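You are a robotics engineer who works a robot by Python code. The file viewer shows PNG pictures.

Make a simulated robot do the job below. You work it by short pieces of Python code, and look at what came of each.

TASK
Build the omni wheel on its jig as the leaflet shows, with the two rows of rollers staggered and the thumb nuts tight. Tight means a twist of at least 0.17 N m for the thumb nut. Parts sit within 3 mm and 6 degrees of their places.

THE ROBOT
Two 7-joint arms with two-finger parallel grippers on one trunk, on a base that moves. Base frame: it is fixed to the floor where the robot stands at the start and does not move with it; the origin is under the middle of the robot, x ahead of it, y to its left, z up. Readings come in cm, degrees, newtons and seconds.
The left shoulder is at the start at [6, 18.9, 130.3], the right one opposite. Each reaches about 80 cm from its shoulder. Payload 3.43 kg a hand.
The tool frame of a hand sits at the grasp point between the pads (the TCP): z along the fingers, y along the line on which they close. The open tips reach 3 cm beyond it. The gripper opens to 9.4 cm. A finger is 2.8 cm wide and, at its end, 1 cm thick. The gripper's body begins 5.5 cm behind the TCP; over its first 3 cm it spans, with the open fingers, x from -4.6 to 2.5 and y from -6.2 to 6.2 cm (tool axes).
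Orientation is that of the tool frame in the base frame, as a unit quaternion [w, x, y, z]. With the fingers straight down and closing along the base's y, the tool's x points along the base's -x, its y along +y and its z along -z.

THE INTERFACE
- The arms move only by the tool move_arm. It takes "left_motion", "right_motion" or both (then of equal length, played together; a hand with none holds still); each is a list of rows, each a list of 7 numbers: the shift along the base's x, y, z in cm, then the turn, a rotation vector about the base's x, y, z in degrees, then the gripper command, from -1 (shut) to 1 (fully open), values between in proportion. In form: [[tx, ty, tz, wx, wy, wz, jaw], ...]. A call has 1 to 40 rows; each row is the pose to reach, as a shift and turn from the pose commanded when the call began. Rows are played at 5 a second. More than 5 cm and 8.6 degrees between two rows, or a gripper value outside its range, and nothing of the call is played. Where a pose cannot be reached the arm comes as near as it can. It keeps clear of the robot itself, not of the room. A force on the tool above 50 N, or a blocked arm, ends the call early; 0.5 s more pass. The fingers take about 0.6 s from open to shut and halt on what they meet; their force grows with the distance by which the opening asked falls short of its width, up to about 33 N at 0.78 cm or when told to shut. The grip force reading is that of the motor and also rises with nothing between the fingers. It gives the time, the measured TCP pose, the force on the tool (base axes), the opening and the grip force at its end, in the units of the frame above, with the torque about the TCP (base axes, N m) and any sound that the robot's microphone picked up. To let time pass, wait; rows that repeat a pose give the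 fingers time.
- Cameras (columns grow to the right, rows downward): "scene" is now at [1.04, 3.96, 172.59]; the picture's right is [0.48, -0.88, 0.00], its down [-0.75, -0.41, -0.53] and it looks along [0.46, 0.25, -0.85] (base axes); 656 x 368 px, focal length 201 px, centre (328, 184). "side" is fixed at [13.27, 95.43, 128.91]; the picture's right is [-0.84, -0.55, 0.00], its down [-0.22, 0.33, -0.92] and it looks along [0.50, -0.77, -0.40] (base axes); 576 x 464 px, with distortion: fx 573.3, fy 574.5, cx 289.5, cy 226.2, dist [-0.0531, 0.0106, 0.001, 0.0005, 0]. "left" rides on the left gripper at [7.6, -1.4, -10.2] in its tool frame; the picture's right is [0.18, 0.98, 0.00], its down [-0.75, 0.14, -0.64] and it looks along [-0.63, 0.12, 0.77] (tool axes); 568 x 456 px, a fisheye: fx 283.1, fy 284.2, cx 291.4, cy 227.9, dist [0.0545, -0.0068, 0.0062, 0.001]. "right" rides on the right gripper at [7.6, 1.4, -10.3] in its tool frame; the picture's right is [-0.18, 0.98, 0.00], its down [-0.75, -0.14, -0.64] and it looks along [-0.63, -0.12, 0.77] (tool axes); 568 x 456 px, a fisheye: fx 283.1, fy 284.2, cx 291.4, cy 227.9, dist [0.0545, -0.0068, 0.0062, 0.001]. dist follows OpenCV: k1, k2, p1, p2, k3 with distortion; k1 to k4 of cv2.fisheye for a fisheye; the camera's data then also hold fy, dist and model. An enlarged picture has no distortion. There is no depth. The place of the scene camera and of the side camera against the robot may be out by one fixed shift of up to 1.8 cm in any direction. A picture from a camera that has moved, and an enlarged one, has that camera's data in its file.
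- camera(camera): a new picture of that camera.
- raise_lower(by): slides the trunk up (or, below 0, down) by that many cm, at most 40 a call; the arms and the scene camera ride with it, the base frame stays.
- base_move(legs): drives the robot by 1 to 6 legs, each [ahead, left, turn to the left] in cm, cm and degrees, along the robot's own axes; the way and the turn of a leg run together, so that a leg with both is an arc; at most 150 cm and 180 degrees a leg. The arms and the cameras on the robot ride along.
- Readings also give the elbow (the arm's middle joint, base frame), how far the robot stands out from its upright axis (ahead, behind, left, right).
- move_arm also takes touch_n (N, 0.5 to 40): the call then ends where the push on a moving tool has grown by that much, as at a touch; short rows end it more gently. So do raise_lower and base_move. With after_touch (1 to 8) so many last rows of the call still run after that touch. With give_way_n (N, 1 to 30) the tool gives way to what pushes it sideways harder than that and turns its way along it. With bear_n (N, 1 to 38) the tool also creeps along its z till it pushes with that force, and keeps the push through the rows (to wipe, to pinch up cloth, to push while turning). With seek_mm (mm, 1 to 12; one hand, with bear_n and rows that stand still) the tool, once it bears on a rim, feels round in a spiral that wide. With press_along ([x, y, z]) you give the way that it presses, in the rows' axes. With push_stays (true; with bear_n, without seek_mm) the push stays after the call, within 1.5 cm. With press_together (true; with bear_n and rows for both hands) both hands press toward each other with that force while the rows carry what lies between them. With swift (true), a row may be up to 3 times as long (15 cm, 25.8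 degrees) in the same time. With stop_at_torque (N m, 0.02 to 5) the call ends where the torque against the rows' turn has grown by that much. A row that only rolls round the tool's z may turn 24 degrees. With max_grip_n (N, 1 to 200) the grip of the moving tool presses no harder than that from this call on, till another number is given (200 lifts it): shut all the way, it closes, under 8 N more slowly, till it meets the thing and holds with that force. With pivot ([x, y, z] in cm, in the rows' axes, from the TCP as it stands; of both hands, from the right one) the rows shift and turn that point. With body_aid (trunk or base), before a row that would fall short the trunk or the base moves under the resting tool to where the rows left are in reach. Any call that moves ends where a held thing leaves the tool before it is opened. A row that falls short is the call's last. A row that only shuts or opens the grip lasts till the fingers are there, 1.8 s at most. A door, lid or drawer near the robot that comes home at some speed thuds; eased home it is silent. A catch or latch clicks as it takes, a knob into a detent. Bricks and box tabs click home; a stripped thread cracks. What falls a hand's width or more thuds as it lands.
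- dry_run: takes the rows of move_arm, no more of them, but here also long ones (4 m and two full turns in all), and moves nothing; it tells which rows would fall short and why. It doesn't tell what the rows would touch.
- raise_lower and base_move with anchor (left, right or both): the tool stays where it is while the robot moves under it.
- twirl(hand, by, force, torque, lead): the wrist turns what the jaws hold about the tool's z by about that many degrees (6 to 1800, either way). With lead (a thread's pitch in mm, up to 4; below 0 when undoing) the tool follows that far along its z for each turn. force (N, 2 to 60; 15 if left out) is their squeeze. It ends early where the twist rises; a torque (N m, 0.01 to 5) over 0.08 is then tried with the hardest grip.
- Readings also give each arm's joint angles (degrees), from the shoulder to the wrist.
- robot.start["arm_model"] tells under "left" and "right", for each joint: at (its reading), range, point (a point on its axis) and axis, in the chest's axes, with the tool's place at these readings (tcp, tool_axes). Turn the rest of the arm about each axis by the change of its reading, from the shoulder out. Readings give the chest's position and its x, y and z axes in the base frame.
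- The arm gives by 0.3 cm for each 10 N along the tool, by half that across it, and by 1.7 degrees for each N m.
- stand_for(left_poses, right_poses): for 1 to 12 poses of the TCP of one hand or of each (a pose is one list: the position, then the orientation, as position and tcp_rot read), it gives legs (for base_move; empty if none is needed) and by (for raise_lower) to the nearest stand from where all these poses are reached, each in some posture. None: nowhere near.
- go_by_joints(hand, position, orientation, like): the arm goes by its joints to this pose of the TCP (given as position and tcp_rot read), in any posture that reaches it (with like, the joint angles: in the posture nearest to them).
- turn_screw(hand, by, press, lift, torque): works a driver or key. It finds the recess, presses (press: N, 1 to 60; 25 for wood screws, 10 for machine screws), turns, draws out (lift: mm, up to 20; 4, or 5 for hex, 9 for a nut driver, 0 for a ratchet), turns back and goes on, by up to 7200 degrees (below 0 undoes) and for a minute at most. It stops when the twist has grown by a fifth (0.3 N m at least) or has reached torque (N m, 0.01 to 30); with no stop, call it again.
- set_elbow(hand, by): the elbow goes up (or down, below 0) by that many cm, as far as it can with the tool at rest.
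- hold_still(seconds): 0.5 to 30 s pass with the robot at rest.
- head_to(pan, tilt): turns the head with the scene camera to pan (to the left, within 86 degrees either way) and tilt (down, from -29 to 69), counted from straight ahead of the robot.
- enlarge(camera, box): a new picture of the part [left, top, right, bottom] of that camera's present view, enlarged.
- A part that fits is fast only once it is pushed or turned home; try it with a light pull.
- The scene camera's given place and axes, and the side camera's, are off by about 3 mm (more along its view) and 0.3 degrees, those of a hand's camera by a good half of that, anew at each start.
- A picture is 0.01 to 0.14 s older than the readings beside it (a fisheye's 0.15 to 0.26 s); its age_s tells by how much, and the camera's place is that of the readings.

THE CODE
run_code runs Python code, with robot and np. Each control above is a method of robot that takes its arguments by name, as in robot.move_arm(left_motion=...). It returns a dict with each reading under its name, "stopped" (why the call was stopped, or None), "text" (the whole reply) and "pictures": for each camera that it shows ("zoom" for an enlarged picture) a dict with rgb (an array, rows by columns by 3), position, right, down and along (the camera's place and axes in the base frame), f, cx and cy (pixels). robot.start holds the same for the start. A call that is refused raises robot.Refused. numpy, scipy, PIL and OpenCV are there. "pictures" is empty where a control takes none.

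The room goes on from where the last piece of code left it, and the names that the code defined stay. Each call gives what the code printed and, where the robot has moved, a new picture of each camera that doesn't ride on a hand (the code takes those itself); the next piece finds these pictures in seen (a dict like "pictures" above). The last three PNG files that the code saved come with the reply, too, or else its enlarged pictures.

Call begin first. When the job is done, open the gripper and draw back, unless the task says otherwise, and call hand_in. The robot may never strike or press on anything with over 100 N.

Request:
begin()

```text
The code runs in /workdir/runs/start0.
time: 0.0
left_position: [27.91, 38.83, 118.58]
left_tcp_rot: [-0.001, 0.0, 1.0, -0.001]
left_contact_force: [0.9, 0.4, -0.1]
left_moment: [0.03, 0.01, -0.01]
left_finger_gap: 9.44
left_grasp_force: 0.0
left_joint angles: [42.0, 7.4, 14.5, 123.3, 0.0, 34.7, -42.0]
left_elbow: [14.33, 26.33, 159.45]
right_position: [34.88, 2.88, 108.82]
right_tcp_rot: [0.0, 0.0, 1.0, -0.002]
right_contact_force: [-0.4, 0.0, 0.5]
right_moment: [0.0, 0.01, -0.01]
right_finger_gap: 9.39
right_grasp_force: 0.1
right_joint angles: [-36.8, 33.5, 9.5, 113.8, 0.0, 23.2, 36.8]
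right_elbow: [23.87, -5.74, 152.7]
trunk travel left (down, up): [-87.5, 11.5]
robot x, y, heading: [0.01, 0.08, 0.3]
stands out: [40.3, 23.0, 45.0, 27.9]
chest position: [0.1, 0.21, 130.21]
chest axes: [[1.0, 0.0, -0.001], [0.0, 1.0, -0.0012], [0.001, 0.0012, 1.0]]
head pan, tilt: [28.7, 58.1]
at 0 s; pictures: scene, side
```

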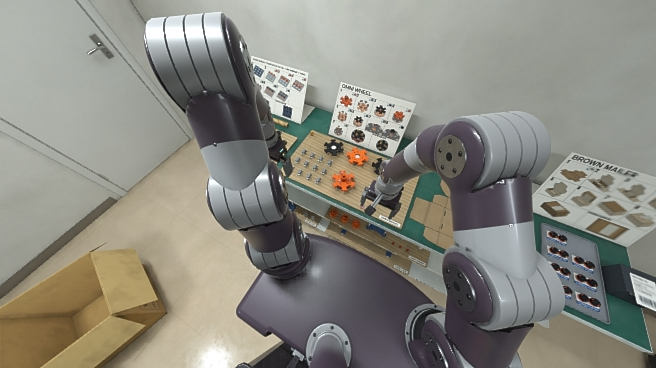

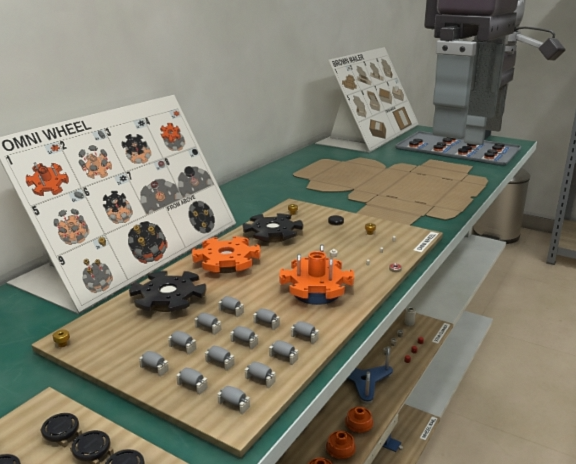

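```python
from PIL import Image
import cv2
def save(p,name): Image.fromarray(p['rgb']).save(name)
r=robot.enlarge(camera='side',box=[0,90,240,310]); save(r['pictures']['zoom'],'a.png'); print(r['text'])
r=robot.enlarge(camera='scene',box=[325,75,425,160]); save(r['pictures']['zoom'],'b.png')
r=robot.enlarge(camera='side',box=[230,190,430,330]); save(r['pictures']['zoom'],'c.png')
print(robot.start.keys())
print(robot.start['arm_model'])
```

```text
2.06 times; it has an f, cx and cy of its own
dict_keys(['stopped', 'text', 'time', 'left_position', 'left_tcp_rot', 'left_contact_force', 'left_moment', 'left_finger_gap', 'left_grasp_force', 'left_joint angles', 'left_elbow', 'right_position', 'right_tcp_rot', 'right_contact_force', 'right_moment', 'right_finger_gap', 'right_grasp_force', 'right_joint angles', 'right_elbow', 'trunk travel left (down, up)', 'robot x, y, heading', 'stands out', 'chest position', 'chest axes', 'head pan, tilt', 'pictures', 'arm_model'])
{'left': {'at': [42.04, 7.39, 14.52, 123.34, -0.02, 34.75, -42.03], 'range': [[-129.0, 129.0], [-18.0, 155.0], [-26.0, 95.0], [2.0, 147.0], [-164.0, 164.0], [-115.0, 55.0], [-172.0, 172.0]], 'point': [[5.88, 18.74, -9.93], [5.87, 18.73, 0.07], [7.37, 20.07, 15.82], [14.14, 26.18, 29.26], [19.93, 31.4, 24.14], [27.73, 38.44, 9.05], [27.74, 38.45, 2.05]], 'axis': [[-0.001, -0.0012, 1.0], [-0.6697, 0.7426, 0.0002], [-0.6697, 0.7426, 0.0002], [-0.6697, 0.7426, 0.0002], [-0.4241, -0.3827, 0.8208], [-0.6695, 0.7429, 0.0004], [-0.0009, -0.0014, 1.0]], 'slides': [False, False, False, False, False, False, False], 'tcp': [27.75, 38.47, -11.45], 'tool_axes': [[-1.0, 0.0, -0.0009], [0.0, 1.0, 0.0014], [0.0009, 0.0014, -1.0]]}, 'right': {'at': [-36.79, 33.5, 9.51, 113.79, 0.02, 23.17, 36.77], 'range': [[-129.0, 129.0], [-18.0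, 155.0], [-26.0, 95.0], [2.0, 147.0], [-164.0, 164.0], [-115.0, 55.0], [-172.0, 172.0]], 'point': [[5.88, -19.03, -9.98], [5.87, -19.04, 0.02], [12.87, -13.81, 13.27], [23.57, -5.82, 22.54], [28.86, -1.86, 15.96], [34.67, 2.5, -0.94], [34.68, 2.51, -7.94]], 'axis': [[0.001, 0.0012, -1.0], [-0.5989, 0.8008, 0.0004], [-0.5989, 0.8008, 0.0004], [-0.5989, 0.8008, 0.0004], [0.3163, 0.2369, -0.9186], [-0.5986, 0.801, 0.0005], [0.0012, 0.0015, -1.0]], 'slides': [False, False, False, False, False, False, False], 'tcp': [34.7, 2.53, -21.44], 'tool_axes': [[-1.0, -0.0001, -0.0012], [-0.0001, 1.0, 0.0015], [0.0012, 0.0015, -1.0]]}}
at 0 s; pictures: a.png, b.png, c.png
```

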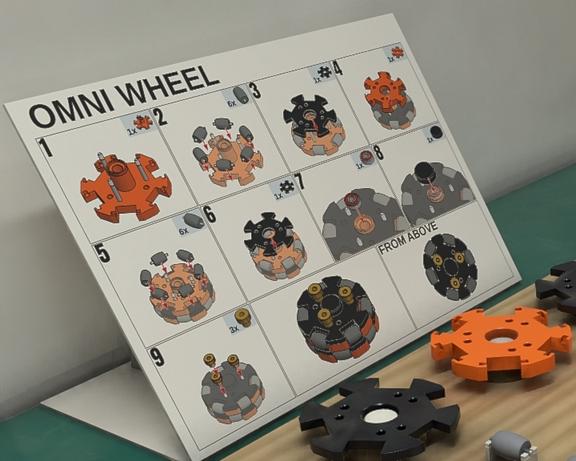

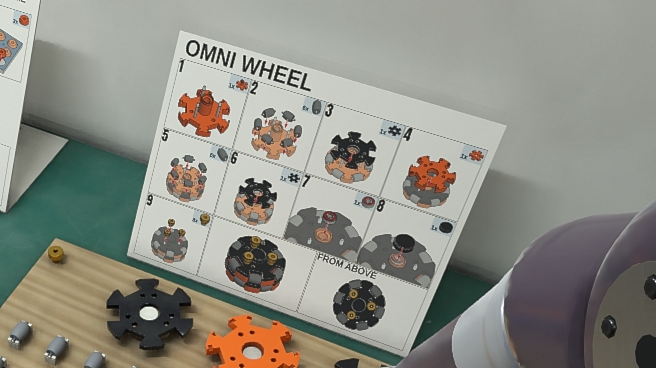

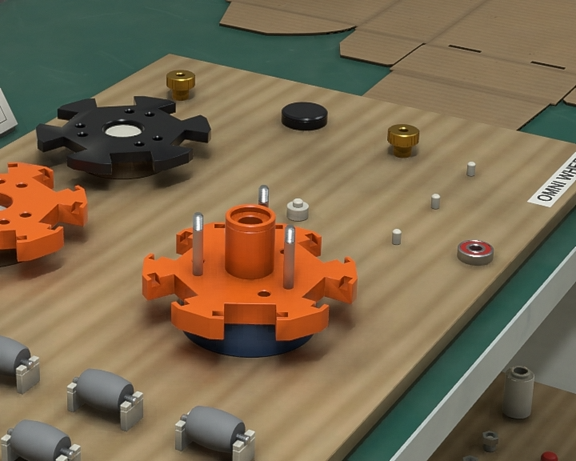

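```python
def zoom(cam,box,name=None):
    r=robot.enlarge(camera=cam,box=box); p=r['pictures']['zoom']
    if name: save(p,name)
    return p
a=zoom('side',[0,110,110,200])['rgb'];b=zoom('side',[105,95,215,185])['rgb'];c=zoom('side',[35,175,145,265])['rgb'];d=zoom('side',[125,150,235,240])['rgb']
Image.fromarray(np.vstack([np.hstack([a,b]),np.hstack([c,d])])).save('a.png')
for h in ['left','right']:
    r=robot.camera(camera=h); save(r['pictures'][h],h+'.png'); print({k:v for k,v in r['pictures'][h].items() if k!='rgb'})
```

```text
{'position': array([ 20.37,  37.5 , 128.79]), 'right': array([-0.1846,  0.9828,  0.001 ]), 'down': array([0.7552, 0.1412, 0.6403]), 'along': array([ 0.6291,  0.119 , -0.7682]), 'f': 283.1, 'cx': 291.4, 'cy': 227.9, 'fy': 284.2, 'dist': array([ 0.0545, -0.0068,  0.0062,  0.001 ]), 'model': 'fisheye', 'age_s': 0.198}
{'position': array([ 27.3 ,   4.14, 118.98]), 'right': array([ 1.842e-01,  9.829e-01, -4.000e-04]), 'down': array([ 0.7541, -0.1411,  0.6414]), 'along': array([ 0.6304, -0.1185, -0.7672]), 'f': 283.1, 'cx': 291.4, 'cy': 227.9, 'fy': 284.2, 'dist': array([ 0.0545, -0.0068,  0.0062,  0.001 ]), 'model': 'fisheye', 'age_s': 0.229}
at 0 s; pictures: a.png, left.png, right.png
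```

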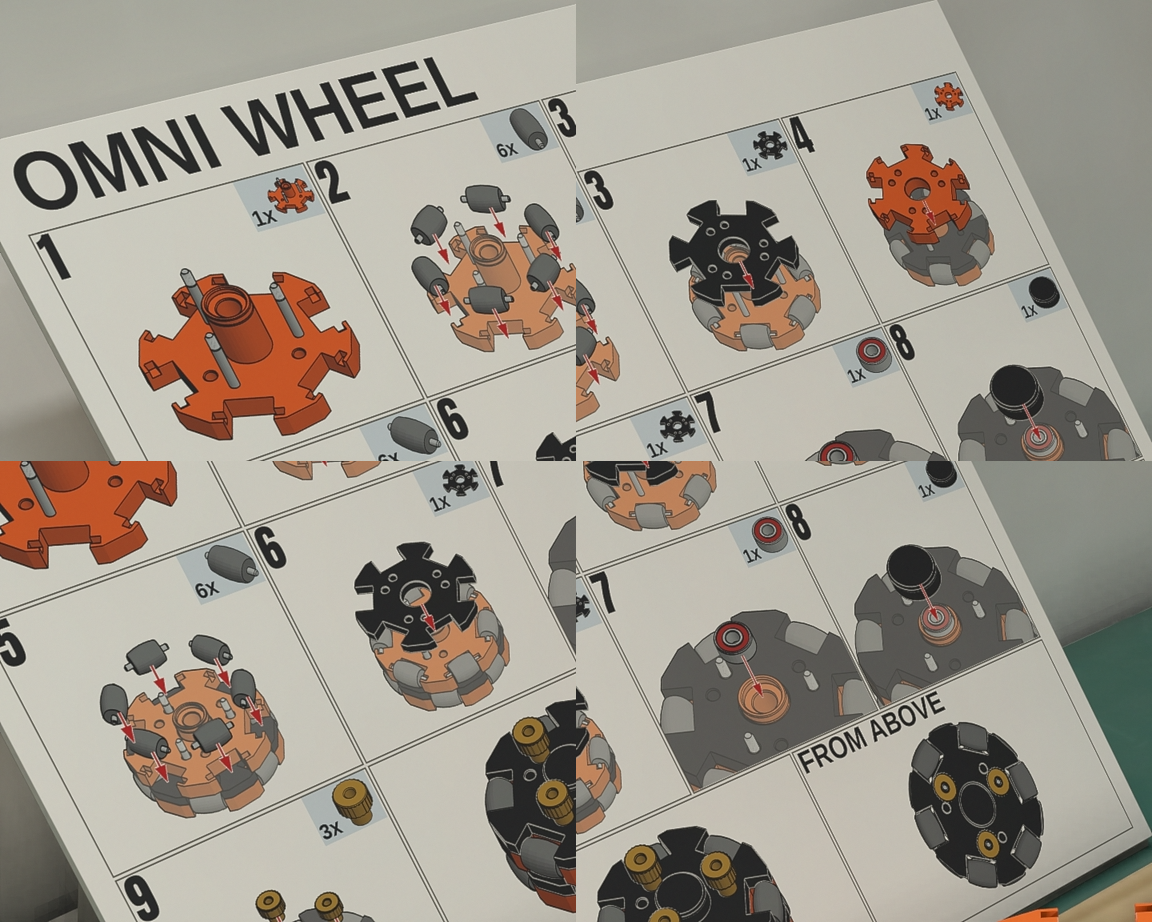

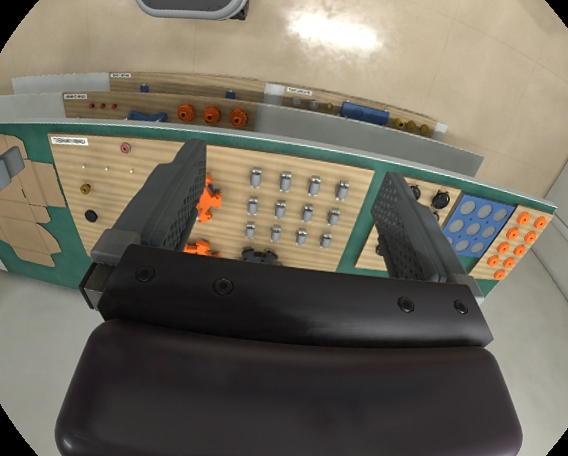

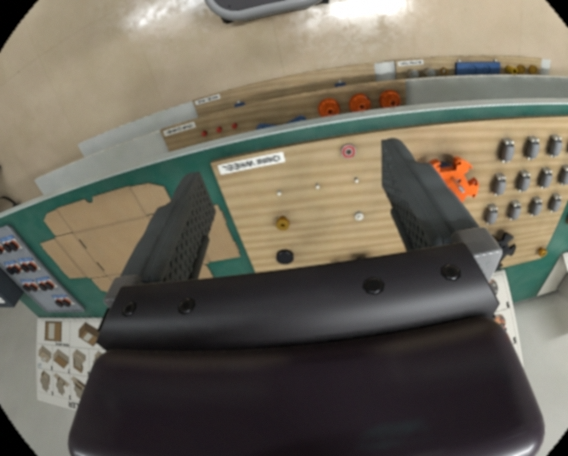

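```python
from scipy.spatial.transform import Rotation as Rot
from scipy.optimize import least_squares
np.set_printoptions(precision=3,suppress=True,linewidth=150)
def camR(p): return np.array([p['right'],p['down'],p['along']],float)
def Kof(p): return np.array([[p['f'],0,p['cx']],[0,p.get('fy',p['f']),p['cy']],[0,0,1.]])
def ray(p,uv):
    uv=np.array(uv,float).reshape(1,1,2)
    if p.get('model')=='fisheye': n=cv2.fisheye.undistortPoints(uv,Kof(p),np.array(p['dist'],float))[0,0]
    elif p.get('dist') is not None: n=cv2.undistortPoints(uv,Kof(p),np.array(p['dist'],float))[0,0]
    else: n=np.array([(uv[0,0,0]-p['cx'])/p['f'],(uv[0,0,1]-p['cy'])/p.get('fy',p['f'])])
    d=np.array([n[0],n[1],1.])@camR(p); return d/np.linalg.norm(d)
def proj(p,X):
    X=np.array(X,float); one=X.ndim==1; X=X.reshape(-1,3)
    c=(X-np.array(p['position']))@camR(p).T
    if p.get('model')=='fisheye': uv=cv2.fisheye.distortPoints((c[:,:2]/c[:,2:]).reshape(-1,1,2),Kof(p),np.array(p['dist'],float)).reshape(-1,2)
    elif p.get('dist') is not None: uv=cv2.projectPoints(c,np.zeros(3),np.zeros(3),Kof(p),np.array(p['dist'],float))[0].reshape(-1,2)
    else: uv=np.stack([p['f']*c[:,0]/c[:,2]+p['cx'],p.get('fy',p['f'])*c[:,1]/c[:,2]+p['cy']],1)
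    return uv[0] if one else uv
def onz(p,uv,z):
    d=ray(p,uv); o=np.array(p['position']); return o+d*(z-o[2])/d[2]
def tri(obs):
    A=np.zeros((3,3));b=np.zeros(3)
    for p,uv in obs:
        d=ray(p,uv);M=np.eye(3)-np.outer(d,d);A+=M;b+=M@np.array(p['position'])
    X=np.linalg.solve(A,b)
    return X,[float(np.linalg.norm(np.cross(X-np.array(p['position']),ray(p,uv)))) for p,uv in obs]
S0=robot.start['pictures']['side'];C0=robot.start['pictures']['scene']
L0=robot.camera(camera='left')['pictures']['left'];R0=robot.camera(camera='right')['pictures']['right']
print('bearing',tri([(S0,(395,266)),(L0,(125.5,148)),(R0,(348,151))]))
print('bearing',tri([(L0,(125.5,148)),(R0,(348,151))]))
print('nut',tri([(S0,(370,226)),(L0,(85,188)),(R0,(282,223))]))
print('cap',tri([(S0,(336,219)),(L0,(90,215)),(R0,(285,256))]))
print('hub',tri([(S0,(316,254)),(C0,(344,177))]))
for uv in [(32,346),(235,455),(442,234),(289,197)]: print(onz(S0,uv,80))
```

```text
bearing (array([45.933,  9.144, 81.434]), [1.0753006705811616, 0.6408226450126389, 0.4350235964959737])
bearing (array([45.46 ,  9.075, 81.187]), [0.10358431345094121, 0.10358431345091054])
nut (array([56.697, -2.95 , 82.103]), [1.1382830533579682, 0.8056945493392302, 0.33996144715600546])
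cap (array([65.332, -4.33 , 81.239]), [1.0598320493688533, 0.8126381638731593, 0.3268992779540793])
hub (array([54.584, 23.93 , 88.194]), [0.10391044903847133, 0.10391044903847377])
[82.343 58.18  80.   ]
[44.75  58.231 80.   ]
[ 45.811 -12.963  80.   ]
[ 84.454 -13.864  80.   ]
at 0 s; pictures: none, as the robot has not moved
```

```python
ST=dict(robot.start)
def upd(r):
    for k,v in r.items():
        if k not in('pictures',): ST[k]=v
    return r
def q2R(q): return Rot.from_quat([q[1],q[2],q[3],q[0]])
def R2q(R):
    x,y,z,w=R.as_quat(); return [float(w),float(x),float(y),float(z)]
RD=q2R([0,0,1,0])
def Rdown(yaw=0,pitch=0,roll=0):
    # yaw about base z; pitch>0: fingers lean forward (+x at yaw 0)
    return Rot.from_euler('z',yaw,degrees=True)*Rot.from_euler('y',-pitch,degrees=True)*Rot.from_euler('x',roll,degrees=True)*RD
def pose(h): return np.array(ST[h+'_position'],float),q2R(ST[h+'_tcp_rot'])
JAW={'left':1.0,'right':1.0}
def mkrows(h,P,R,jaw,step=4.0,astep=7.5,nmin=1):
    p0,r0=pose(h)
    d=np.array(P,float)-p0 if P is not None else np.zeros(3)
    w=(R*r0.inv()).as_rotvec(degrees=True) if R is not None else np.zeros(3)
    n=max(nmin,int(np.ceil(np.linalg.norm(d)/step)),int(np.ceil(np.linalg.norm(w)/astep)))
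    return [[*(d*(i/n)),*(w*(i/n)),jaw] for i in range(1,n+1)]
def show(h,r=None):
    p,R=pose(h); e=(R*RD.inv()).as_euler('ZYX',degrees=True)
    print(h,'p',p,'ypr',e.round(2),'F',ST[h+'_contact_force'],'M',ST[h+'_moment'],'gap',ST[h+'_finger_gap'],'g',ST[h+'_grasp_force'],'stop:',ST.get('stopped'),'t',ST['time'])
def go(h,P=None,R=None,jaw=None,step=4.0,astep=7.5,hold=0,quiet=False,nmin=1,**kw):
    if jaw is None: jaw=JAW[h]
    JAW[h]=jaw
    rows=mkrows(h,P,R,jaw,step,astep,nmin)
    rows+= [rows[-1]]*hold
    rows=[[float(x) for x in r] for r in rows]
    r=upd(robot.move_arm(**{h+'_motion':rows},**kw))
    if not quiet or r['stopped']: show(h)
    return r
def dry(h,P,R):
    rows=[[float(x) for x in r] for r in mkrows(h,P,R,JAW[h],step=5,astep=8)]
    return robot.dry_run(**{h+'_motion':rows})['text']
q=R2q(Rdown())
for uv,n in [((62,335),'nut'),((293,206),'nut'),((168,290),'black1'),((226,253),'orange'),((273,225),'black2'),((234,398),'r'),((153,361),'r'),((305,330),'r'),((231,304),'r')]:
    print(n,onz(S0,uv,83))
print(robot.stand_for(left_poses=[[54,24,84]+q,[54,24,100]+q,[70,42,83]+q,[70,10,83]+q,[46,9,82]+q,[49,52,82]+q,[65,-4,82]+q])['text'])
print(robot.stand_for(left_poses=[[54,24,84]+q,[54,24,100]+q,[78,55,83]+q,[79,-8,83]+q,[46,9,82]+q])['text'])
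```

```text
nut [76.879 56.464 83.   ]
nut [76.301 -2.95  83.   ]
black1 [73.28 38.9  83.  ]
orange [73.931 23.277 83.   ]
black2 [74.032  8.065 83.   ]
r [48.454 53.468 83.   ]
r [61.792 53.609 83.   ]
r [48.912 36.555 83.   ]
r [62.131 36.731 83.   ]
legs: [[15.0, 0.0, 0.0], [0.0, 0.0, -15.0]]
by: -20.0
legs: [[15.0, 30.0, 0.0], [0.0, 0.0, -90.0]]
by: -20.0
at 0 s; pictures: scene, side
```

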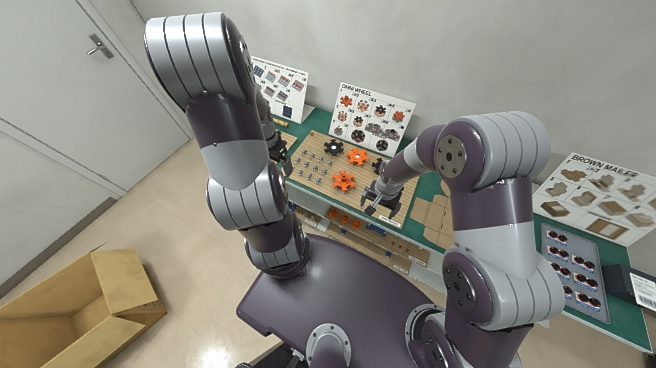

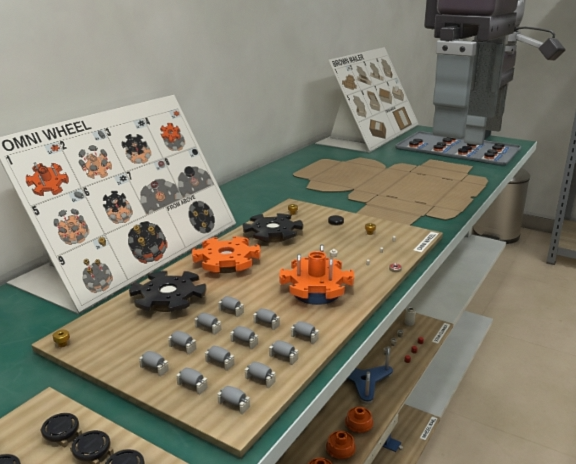

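```python
go('right',[33,-5,120],Rdown())
go('right',[22,-35,120],Rdown())
print(ST['text'])
def pic(h,name=None):
    p=robot.camera(camera=h)['pictures'][h]
    p=dict(p); 
    if h in('left','right'): p['tp'],p['tR']=pose(h)
    if name: save(p,name)
    return p
go('left',[30,30,118],Rdown(0,-25))
p=pic('left','left.png')
print(ST['text'])
for z in (5,15,25,35): print(onz(L0,(195,19),z))
```

```text
right p [ 33.02  -5.24 119.78] ypr [0.   0.   0.11] F [-0.7, 0.4, -0.1] M [-0.01, 0.01, 0.0] gap 9.39 g 0.0 stop: None t 1.4
right p [ 21.81 -35.02 120.16] ypr [-0.12 -0.23  0.46] F [-0.4, 0.1, -0.3] M [0.01, 0.02, -0.05] gap 9.39 g 0.1 stop: None t 3.6
time: 3.6
left_position: [27.92, 38.56, 118.76]
left_tcp_rot: [-0.001, 0.0, 1.0, -0.001]
left_contact_force: [-0.6, -0.7, 0.1]
left_moment: [0.02, 0.01, 0.0]
left_finger_gap: 9.44
left_grasp_force: 0.2
left_joint angles: [42.1, 7.1, 14.1, 123.2, 0.0, 35.7, -42.1]
left_elbow: [14.0, 26.14, 159.29]
right_position: [21.81, -35.02, 120.16]
right_tcp_rot: [0.002, 0.001, 1.0, 0.004]
right_contact_force: [-0.4, 0.1, -0.3]
right_moment: [0.01, 0.02, -0.05]
right_finger_gap: 9.39
right_grasp_force: 0.1
right_joint angles: [46.0, -2.0, 8.3, 139.9, 0.8, 34.0, -46.7]
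right_elbow: [9.06, -21.89, 161.34]
right joints allow a turn about the tool's z of: [210.0, -120.0]
trunk travel left (down, up): [-87.5, 11.5]
robot x, y, heading: [0.01, 0.08, 0.3]
stands out: [33.4, 23.0, 44.9, 41.2]
chest position: [0.08, 0.05, 129.89]
chest axes: [[1.0, 0.0, -0.0004], [0.0, 1.0, -0.0004], [0.0004, 0.0004, 1.0]]
head pan, tilt: [28.7, 58.1]
left p [ 29.73  30.61 117.91] ypr [ 0.17 23.32  0.27] F [-0.3, 0.2, 0.3] M [0.0, 0.0, 0.0] gap 9.44 g 0.0 stop: None t 5.1
time: 5.1
left_position: [29.73, 30.61, 117.91]
left_tcp_rot: [-0.202, -0.001, 0.979, 0.002]
left_contact_force: [-0.3, 0.2, 0.3]
left_moment: [0.0, 0.0, 0.0]
left_finger_gap: 9.44
left_grasp_force: 0.0
left_joint angles: [20.1, 22.9, 3.6, 120.8, -9.7, 55.0, -12.9]
left_elbow: [21.3, 24.52, 157.61]
left hand out of reach, approached as far as the arm can: row 4 (row 4: joint 6 at its end (1 is at the shoulder); short by 0.6 cm and 2.0 degrees)
right_position: [21.88, -35.03, 119.99]
right_tcp_rot: [0.001, 0.0, 1.0, 0.001]
right_contact_force: [-0.3, 0.1, -0.5]
right_moment: [0.0, -0.02, 0.02]
right_finger_gap: 9.39
right_grasp_force: 0.1
right_joint angles: [45.9, -6.1, 16.9, 135.5, 0.4, 33.8, -46.3]
right_elbow: [9.22, -22.05, 161.05]
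left joints allow a turn about the tool's z of: [160.0, -180.0]
trunk travel left (down, up): [-87.5, 11.5]
robot x, y, heading: [0.01, 0.08, 0.3]
stands out: [43.2, 23.0, 36.8, 41.2]
chest position: [0.15, 0.16, 130.39]
chest axes: [[1.0, 0.0, -0.0004], [0.0, 1.0, -0.0002], [0.0004, 0.0002, 1.0]]
head pan, tilt: [28.7, 58.1]
[22.434 -1.172  5.   ]
[22.268  1.952 15.   ]
[22.101  5.076 25.   ]
[21.934  8.2   35.   ]
at 5 s; pictures: scene, side, left.png
```

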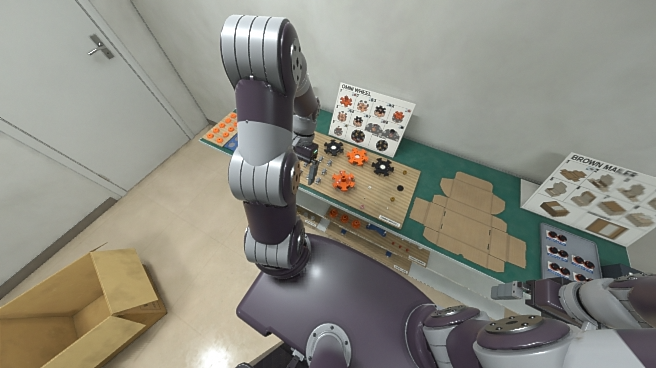

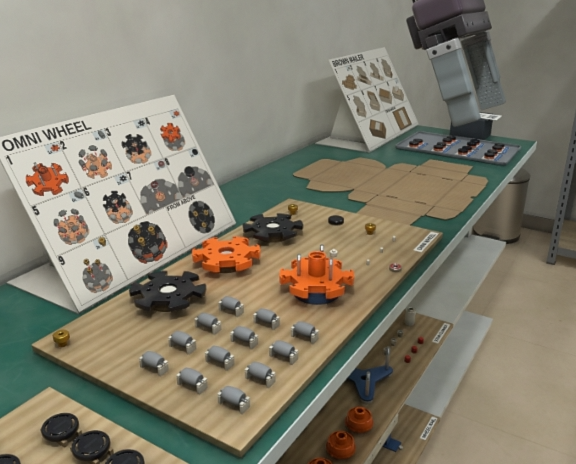

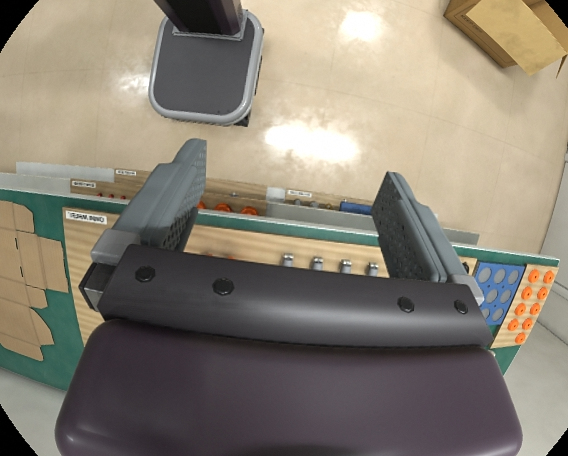

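```python
go('left',[30,30,118],Rdown())
r=upd(robot.base_move(legs=[[14,0,0]])); print(r['stopped'],ST['robot x, y, heading'])
r=upd(robot.raise_lower(by=-12)); print(r['text'])
p=pic('left','left.png')
```

```text
left p [ 30.1   30.04 117.95] ypr [0.   0.   0.23] F [0.7, -0.2, 0.0] M [0.0, -0.02, -0.01] gap 9.44 g 0.0 stop: None t 6.5
None [14.53, 0.08, 0.0]
time: 10.3
left_position: [44.35, 30.0, 106.08]
left_tcp_rot: [0.0, 0.0, 1.0, 0.002]
left_contact_force: [0.7, 0.3, -0.7]
left_moment: [0.0, 0.0, 0.0]
left_finger_gap: 9.44
left_grasp_force: 0.0
left_joint angles: [24.7, 9.0, 6.9, 134.7, -0.4, 29.4, -24.4]
left_elbow: [29.53, 23.33, 148.38]
right_position: [36.08, -35.02, 108.14]
right_tcp_rot: [0.001, 0.0, 1.0, 0.001]
right_contact_force: [-0.1, 0.3, -0.1]
right_moment: [0.02, 0.01, -0.02]
right_finger_gap: 9.39
right_grasp_force: 0.0
right_joint angles: [45.9, -6.3, 17.1, 135.3, 0.5, 33.9, -46.3]
right_elbow: [23.76, -22.38, 149.18]
trunk travel left (down, up): [-75.6, 23.4]
robot x, y, heading: [14.51, 0.08, 0.0]
stands out: [35.4, 24.6, 36.2, 41.3]
chest position: [14.28, 0.1, 118.49]
chest axes: [[1.0, 0.0001, -0.0002], [-0.0001, 1.0, 0.0001], [0.0002, -0.0001, 1.0]]
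head pan, tilt: [28.7, 58.1]
at 10 s; pictures: scene, side, left.png
```

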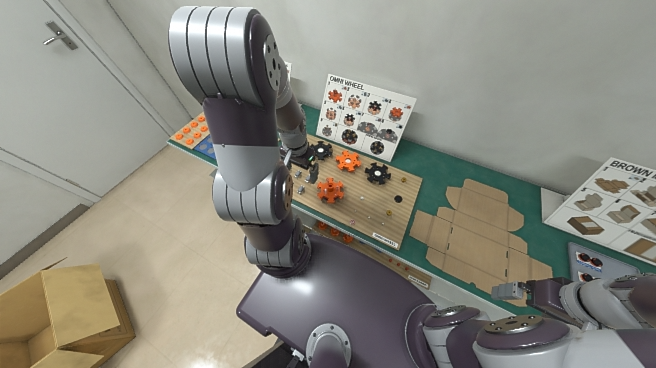

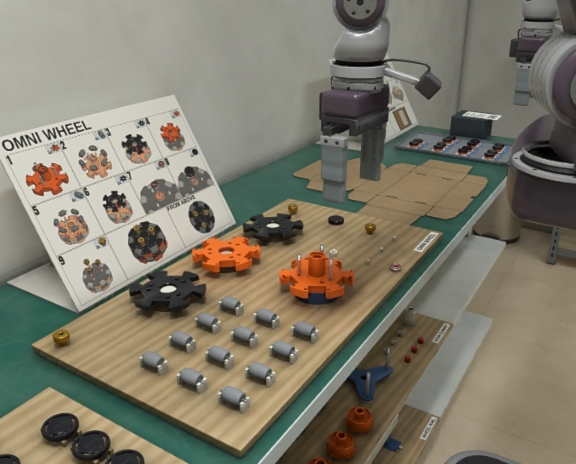

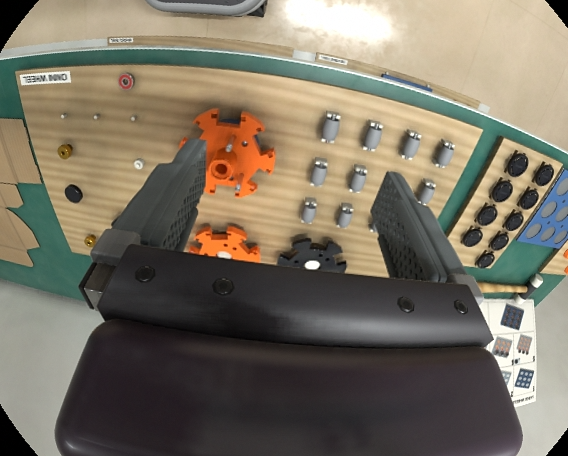

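```python
from PIL import ImageDraw
LASTP={}
def zat(h,X,half=60,name=None,full=None):
    p=full if full is not None else pic(h)
    u,v=proj(p,X); H,W=p['rgb'].shape[:2]
    hw=half; hh=half*H/W
    u=min(max(u,hw),W-hw); v=min(max(v,hh),H-hh)
    z=dict(robot.enlarge(camera=h,box=[int(round(u-hw)),int(round(v-hh)),int(round(u+hw)),int(round(v+hh))])['pictures']['zoom'])
    if h in('left','right'): z['tp'],z['tR']=pose(h); z['h']=h
    if name: save(z,name)
    return z
def ortho(p,c,z,half=8,res=50,grid=True,name=None,marks=()):
    # picture: up=+x, right=-y
    n=int(2*half*res); g=(np.arange(n)+.5)/res-half
    X=np.stack([c[0]-g[:,None]+0*g[None,:],c[1]-g[None,:]+0*g[:,None],np.full((n,n),z)],-1).reshape(-1,3)
    uv=proj(p,X).reshape(n,n,2).astype(np.float32)
    im=cv2.remap(p['rgb'],uv[...,0],uv[...,1],cv2.INTER_CUBIC)
    if grid:
        I=Image.fromarray(im);d=ImageDraw.Draw(I)
        for k in range(int(np.ceil(c[0]-half)),int(c[0]+half)+1):
            y=(c[0]+half-k)*res; d.line([(0,y),(8,y)],fill=(0,0,255)); d.text((10,y-5),str(k),fill=(0,0,255))
        for k in range(int(np.ceil(c[1]-half)),int(c[1]+half)+1):
            x=(c[1]+half-k)*res; d.line([(x,0),(x,8)],fill=(0,0,255)); d.text((x-5,10),str(k),fill=(0,0,255))
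        for m in marks:
            x=(c[1]+half-m[1])*res-.5;y=(c[0]+half-m[0])*res-.5
            d.line([(x-5,y),(x+5,y)],fill=(0,255,0));d.line([(x,y-5),(x,y+5)],fill=(0,255,0))
        im=np.array(I)
    if name: Image.fromarray(im).save(name)
    return im
go('left',[58,25,97],Rdown())
p=pic('left','left.png')
z1=zat('left',[54,23,85],110,'a.png'); print({k:v for k,v in z1.items() if k!='rgb'})
```

```text
left p [57.94 25.   96.83] ypr [0.   0.11 0.23] F [0.2, -0.6, -0.8] M [0.01, -0.01, 0.02] gap 9.44 g 0.1 stop: None t 12.0
{'position': array([ 50.37,  23.59, 107.08]), 'right': array([-0.184,  0.983,  0.005]), 'down': array([0.756, 0.138, 0.64 ]), 'along': array([ 0.629,  0.121, -0.768]), 'f': 560.5, 'cx': 336.6, 'cy': 632.2, 'age_s': 0.201, 'tp': array([57.94, 25.  , 96.83]), 'tR': Rotation.from_matrix(array([[-1.   ,  0.   , -0.002],
                            [-0.   ,  1.   ,  0.004],
                            [ 0.002,  0.004, -1.   ]])), 'h': 'left'}
at 12 s; pictures: scene, side, left.png, a.png
```

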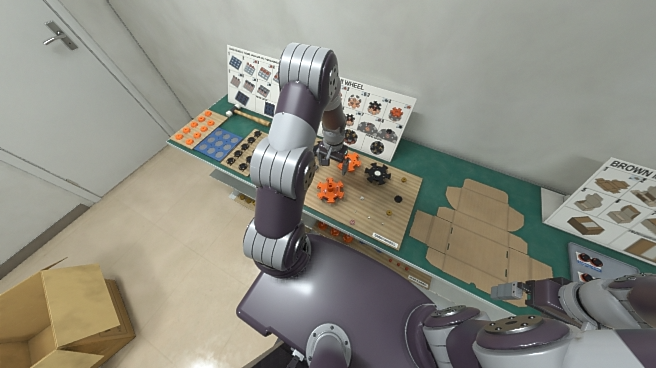

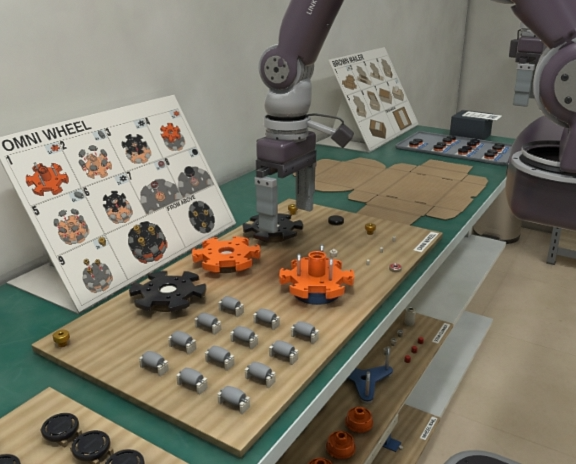

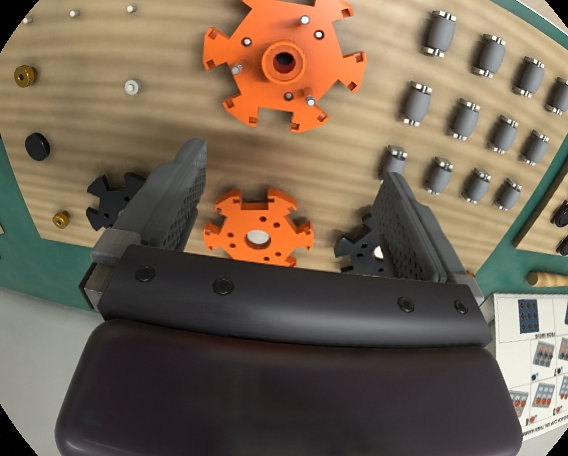

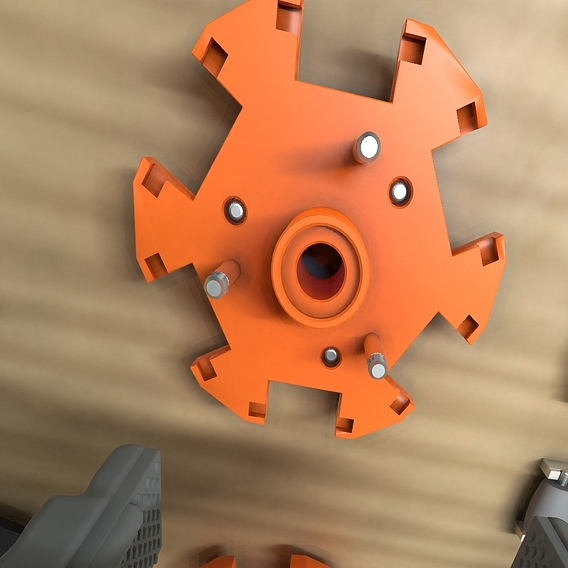

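```python
V=[z1]
HC=np.array([53.8,23.3,85])
for yaw,dx,dy,zz in [(0,0,0,96),(-45,0,0,96),(-90,0,0,96),(-130,0,0,96),(-60,2,-2,101),(0,-2,0,100),(45,0,0,96),(90,0,0,96),(135,0,0,96)]:
    go('left',[HC[0]+dx,HC[1]+dy,zz],Rdown(yaw),hold=1)
    V.append(zat('left',HC,110))
ims=[v['rgb'] for v in V]
Image.fromarray(np.vstack([np.hstack(ims[1:4]),np.hstack(ims[4:7]),np.hstack(ims[7:10])])).resize((1278,1278)).save('a.png')
print([v['rgb'].shape for v in V]); print(ST['text'])
```

```text
left p [53.76 23.28 96.07] ypr [-0.11 -0.   -0.23] F [-0.7, -0.4, 0.2] M [0.03, -0.02, -0.01] gap 9.44 g 0.2 stop: None t 13.5
left p [54.   23.43 96.23] ypr [-44.92   0.21  -0.09] F [-0.8, -0.4, 0.1] M [0.01, 0.02, 0.0] gap 9.44 g 0.0 stop: None t 15.0
left p [53.75 23.31 95.9 ] ypr [-90.16  -0.    -0.16] F [-0.4, -0.3, -0.8] M [0.01, 0.0, -0.02] gap 9.44 g 0.1 stop: None t 16.8
left p [53.77 23.28 95.93] ypr [-130.1    -0.1    -0.05] F [-0.4, 0.0, 0.4] M [-0.02, 0.02, -0.03] gap 9.44 g 0.0 stop: None t 18.5
left p [ 55.71  21.21 101.05] ypr [-59.49  -0.18   0.37] F [-0.3, 0.3, 0.4] M [0.0, -0.06, -0.03] gap 9.44 g 0.1 stop: None t 20.9
left p [ 51.91  23.32 100.06] ypr [-0.11  0.23 -0.  ] F [0.8, -1.1, 0.5] M [-0.01, 0.0, -0.02] gap 9.44 g 0.1 stop: None t 22.9
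left p [53.74 23.31 95.99] ypr [45.03  0.06  0.15] F [-0.2, -0.5, -0.2] M [0.03, 0.02, 0.02] gap 9.44 g 0.0 stop: None t 24.7
left p [53.73 23.44 95.91] ypr [89.84 -0.41 -0.24] F [0.1, 0.3, 0.3] M [0.0, -0.01, 0.03] gap 9.44 g 0.1 stop: None t 26.2
left p [53.87 23.05 96.07] ypr [135.08   0.26   0.02] F [0.0, -0.2, -0.4] M [0.03, 0.01, 0.01] gap 9.44 g 0.1 stop: None t 28.0
[(568, 568, 3), (568, 568, 3), (568, 568, 3), (568, 568, 3), (568, 568, 3), (568, 568, 3), (568, 568, 3), (568, 568, 3), (568, 568, 3), (568, 568, 3)]
time: 28.0
left_position: [53.87, 23.05, 96.07]
left_tcp_rot: [0.001, 0.924, -0.382, 0.002]
left_contact_force: [0.0, -0.2, -0.4]
left_moment: [0.03, 0.01, 0.01]
left_finger_gap: 9.44
left_grasp_force: 0.1
left_joint angles: [7.3, 28.4, 17.8, 114.2, 0.4, 19.4, 127.4]
left_elbow: [41.38, 21.61, 141.19]
right_position: [36.1, -34.99, 108.01]
right_tcp_rot: [0.001, 0.0, 1.0, 0.002]
right_contact_force: [-0.1, 0.3, 0.4]
right_moment: [-0.02, 0.0, -0.01]
right_finger_gap: 9.39
right_grasp_force: 0.0
right_joint angles: [45.8, -6.7, 18.1, 134.9, 0.4, 33.8, -46.2]
right_elbow: [23.37, -22.23, 149.17]
left joints allow a turn about the tool's z of: [300.0, -40.0]
trunk travel left (down, up): [-75.6, 23.4]
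robot x, y, heading: [14.51, 0.08, 0.0]
stands out: [48.7, 24.6, 28.6, 41.2]
chest position: [14.35, -0.04, 118.53]
chest axes: [[1.0, 0.0001, -0.001], [-0.0001, 1.0, 0.0002], [0.001, -0.0002, 1.0]]
head pan, tilt: [28.7, 58.1]
at 28 s; pictures: scene, side, a.png
```

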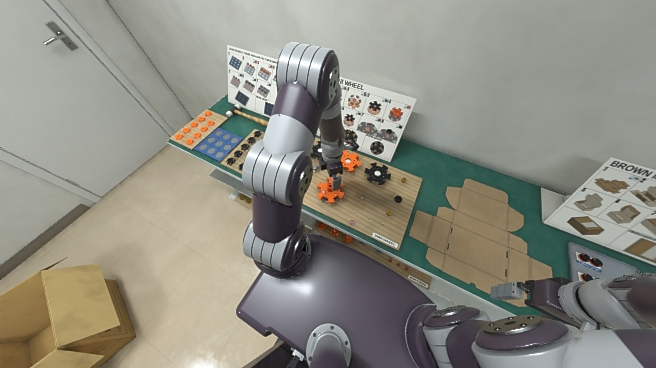

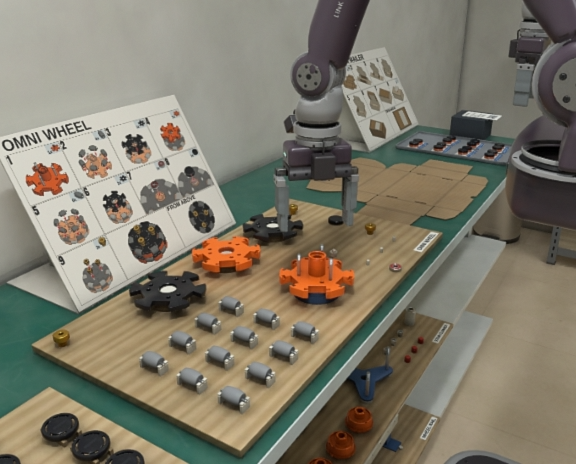

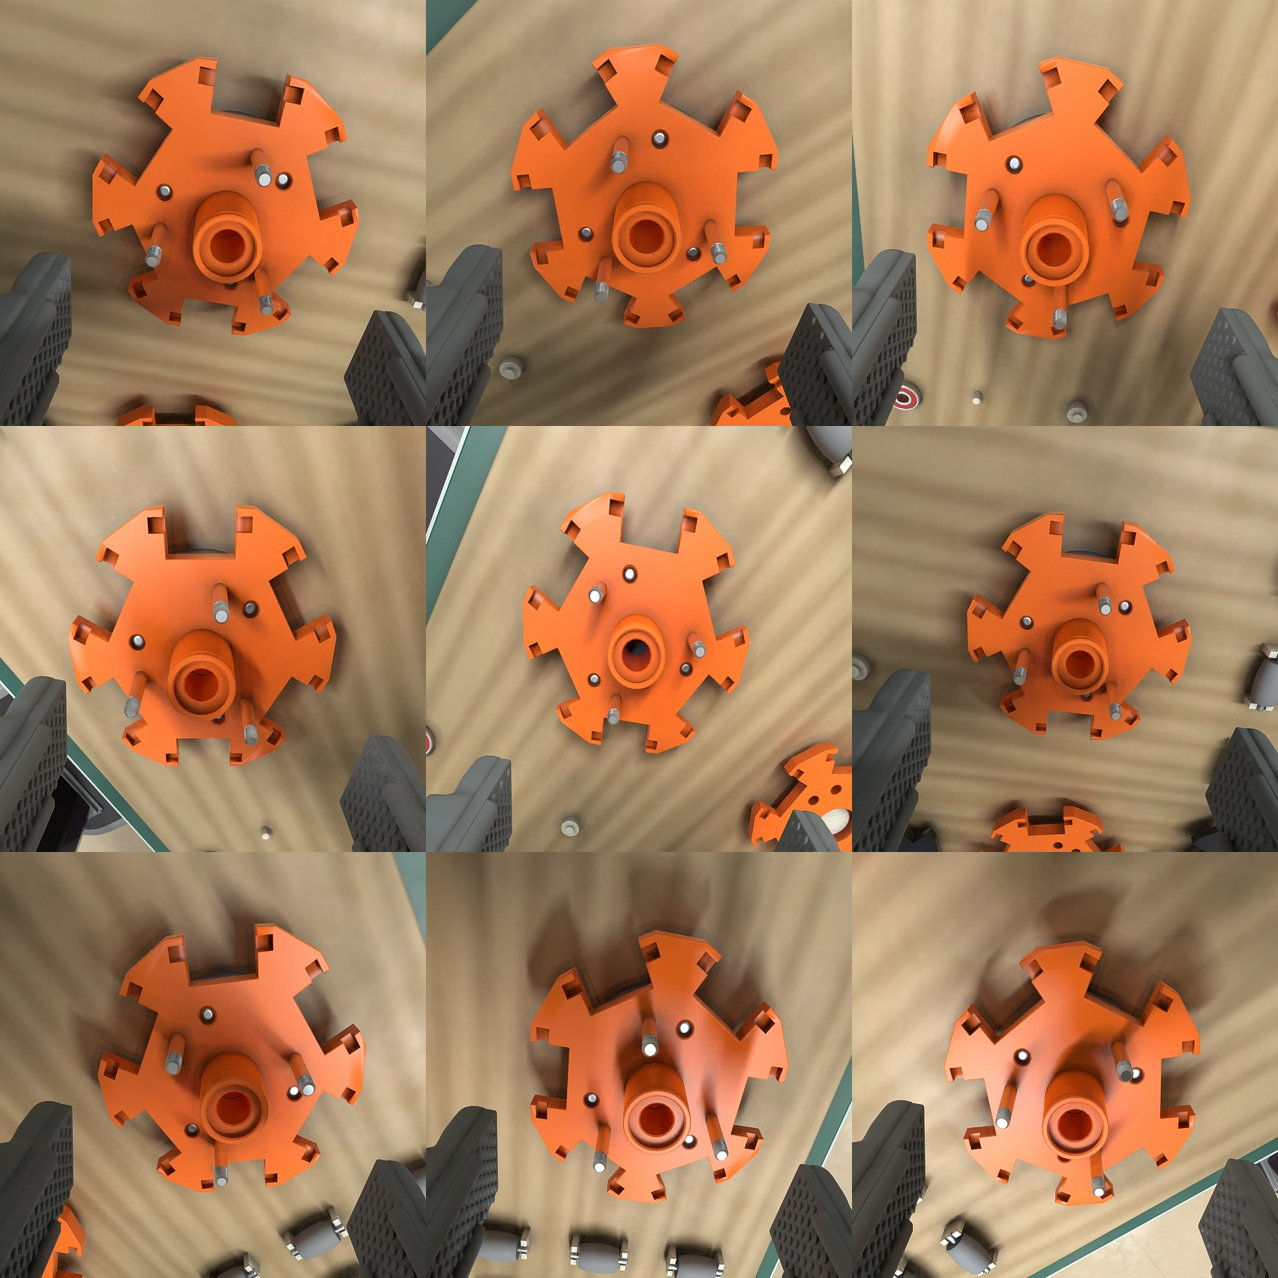

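```python
s=568/426
init={'A':[(V[0],(368,146)),(V[1],(264*s,177*s)),(V[3],((1121-852)*s,211*s)),(V[8],((650-426)*s,(1050-852)*s))][:2],
'B':[(V[0],(214,287)),(V[1],(152*s,257*s))],'C':[(V[0],(378,370)),(V[1],(266*s,306*s))],
'a':[(V[0],(400,191)),(V[1],(283*s,180*s))],'b':[(V[0],(235,210)),(V[1],(164*s,192*s))]}
PT={k:tri(v)[0] for k,v in init.items()}
PT['c']=onz(V[0],(331,355),PT['a'][2])
for k in PT: print(k,PT[k])
tiles=[]
for k in PT:
    tiles.append(np.hstack([ortho(v,PT[k],PT[k][2],half=0.8,res=75,grid=False) for v in V]))
Image.fromarray(np.vstack(tiles)).save('a.png')
```

```text
A [49.878 24.34  89.366]
B [53.525 20.823 89.03 ]
C [54.873 25.792 88.743]
a [50.597 25.636 85.864]
b [51.943 20.858 85.948]
c [55.395 24.431 85.864]
at 28 s; pictures: a.png
```

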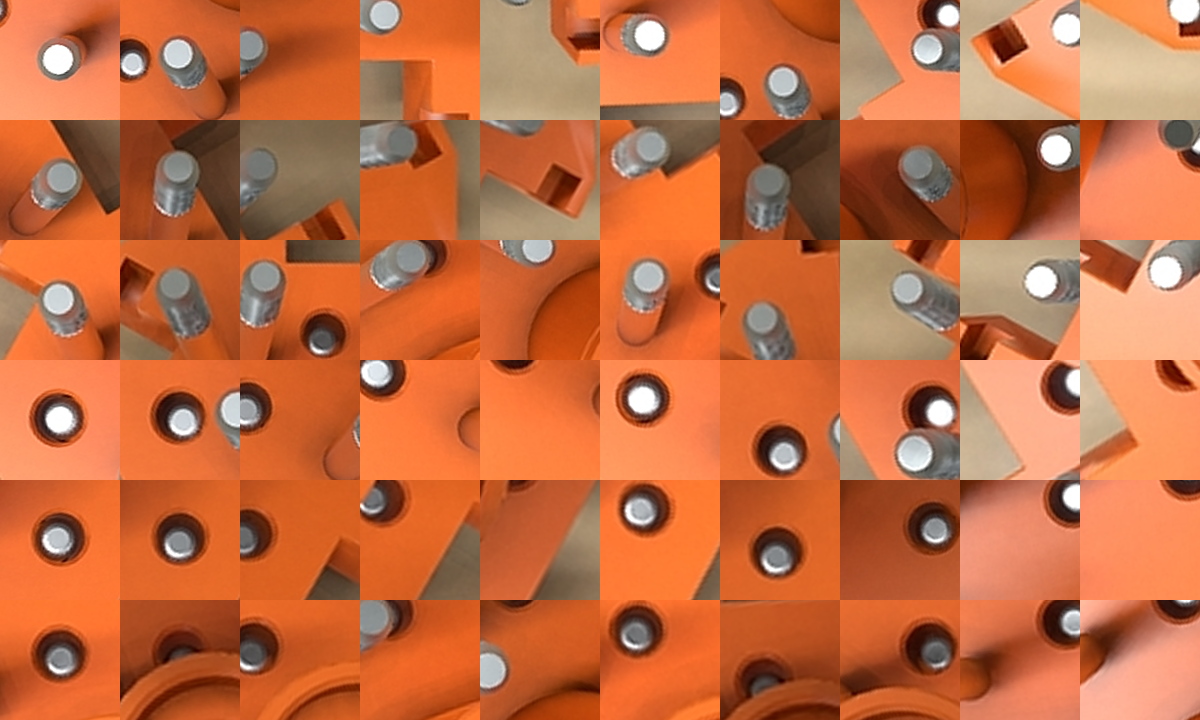

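```python
M={1:dict(A=(264,177),B=(152,257),C=(266,306),a=(283,180),b=(164,192)),
2:dict(A=(618,162),B=(600,295),C=(720,256),a=(659,138),b=(586,233),c=(693,254)),
3:dict(A=(981,222),B=(1059,321),C=(1121,211),a=(1014,164)),
4:dict(A=(130,708),B=(250,736),C=(221,610),a=(137,641),c=(250,609)),
5:dict(A=(595,596),B=(613,717),C=(699,651),a=(629,574),b=(594,680),c=(686,668)),
6:dict(A=(1104,606),B=(1019,677),C=(1116,712),a=(1125,607),b=(1027,622)),
7:dict(A=(308,1090),B=(173,1065),C=(221,1177),a=(294,1092),b=(208,1015),c=(192,1130)),
8:dict(A=(722,1155),B=(650,1049),C=(599,1167),a=(690,1141),b=(684,1029),c=(593,1099)),
9:dict(A=(1099,1191),B=(1126,1072),C=(1001,1122),b=(1136,1074),c=(1022,1056))}
OBS=[(0,k,np.array(uv,float)) for k,uv in dict(A=(368,146),B=(214,287),C=(378,370),a=(400,191),b=(235,210),c=(331,355)).items()]
for i,d in M.items():
    for k,uv in d.items(): OBS.append((i,k,(np.array(uv)%426+.5)*s-.5))
def corr(p,c):
    q=dict(p); R=camR(p)
    U,_,Vt=np.linalg.svd(R); R=U@Vt
    q['position']=np.array(p['position'])+np.array(c[:3])@R
    R2=Rot.from_rotvec(c[3:6],degrees=True).as_matrix().T@R
    q['right'],q['down'],q['along']=R2
    return q
keys=list('ABCabc')
def ba(OBS,V,prior=True):
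    def f(x):
        c=x[:6]; P=dict(zip(keys,x[6:].reshape(-1,3)))
        VV=[corr(v,c) for v in V]
        r=[proj(VV[i],P[k])-uv for i,k,uv in OBS]
        return np.concatenate(r+[c[:3]/0.2,c[3:]/0.2])
    x0=np.concatenate([np.zeros(6)]+[PT[k] for k in keys])
    o=least_squares(f,x0,loss='soft_l1')
    return o.x[:6],dict(zip(keys,o.x[6:].reshape(-1,3))),o.fun[:-6].reshape(-1,2)
CAL,PT,res=ba(OBS,V)
print(CAL,PT,res.std(0))
for i in range(10): print(i,res[[j for j,o in enumerate(OBS) if o[0]==i]].mean(0),res[[j for j,o in enumerate(OBS) if o[0]==i]].std(0))
tiles=[]
for k in PT:
    tiles.append(np.hstack([ortho(corr(v,CAL),PT[k],PT[k][2],half=0.8,res=75,grid=False) for v in V]))
Image.fromarray(np.vstack(tiles)).save('a.png')
```

```text
[-0.137  0.374  0.145 -0.049 -0.352  0.512] {'A': array([50.305, 24.329, 89.047]), 'B': array([53.978, 20.734, 88.942]), 'C': array([55.276, 25.69 , 88.979]), 'a': array([51.09 , 25.663, 85.4  ]), 'b': array([52.476, 20.734, 85.415]), 'c': array([56.001, 24.368, 85.457])} [2.856 4.238]
0 [0.047 1.854] [0.543 1.291]
1 [ 1.46  -2.155] [0.386 1.601]
2 [-5.9    6.308] [2.126 2.494]
3 [ 0.669 -0.942] [1.761 1.624]
4 [-0.328  2.041] [0.756 1.464]
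5 [ 2.55 -5.03] [1.521 2.045]
6 [-1.695  6.985] [3.005 3.313]
7 [ 1.511 -2.303] [0.782 1.873]
8 [ 0.001 -1.422] [1.025 1.625]
9 [-2.683 -1.303] [1.589 2.198]
at 28 s; pictures: a.png
```

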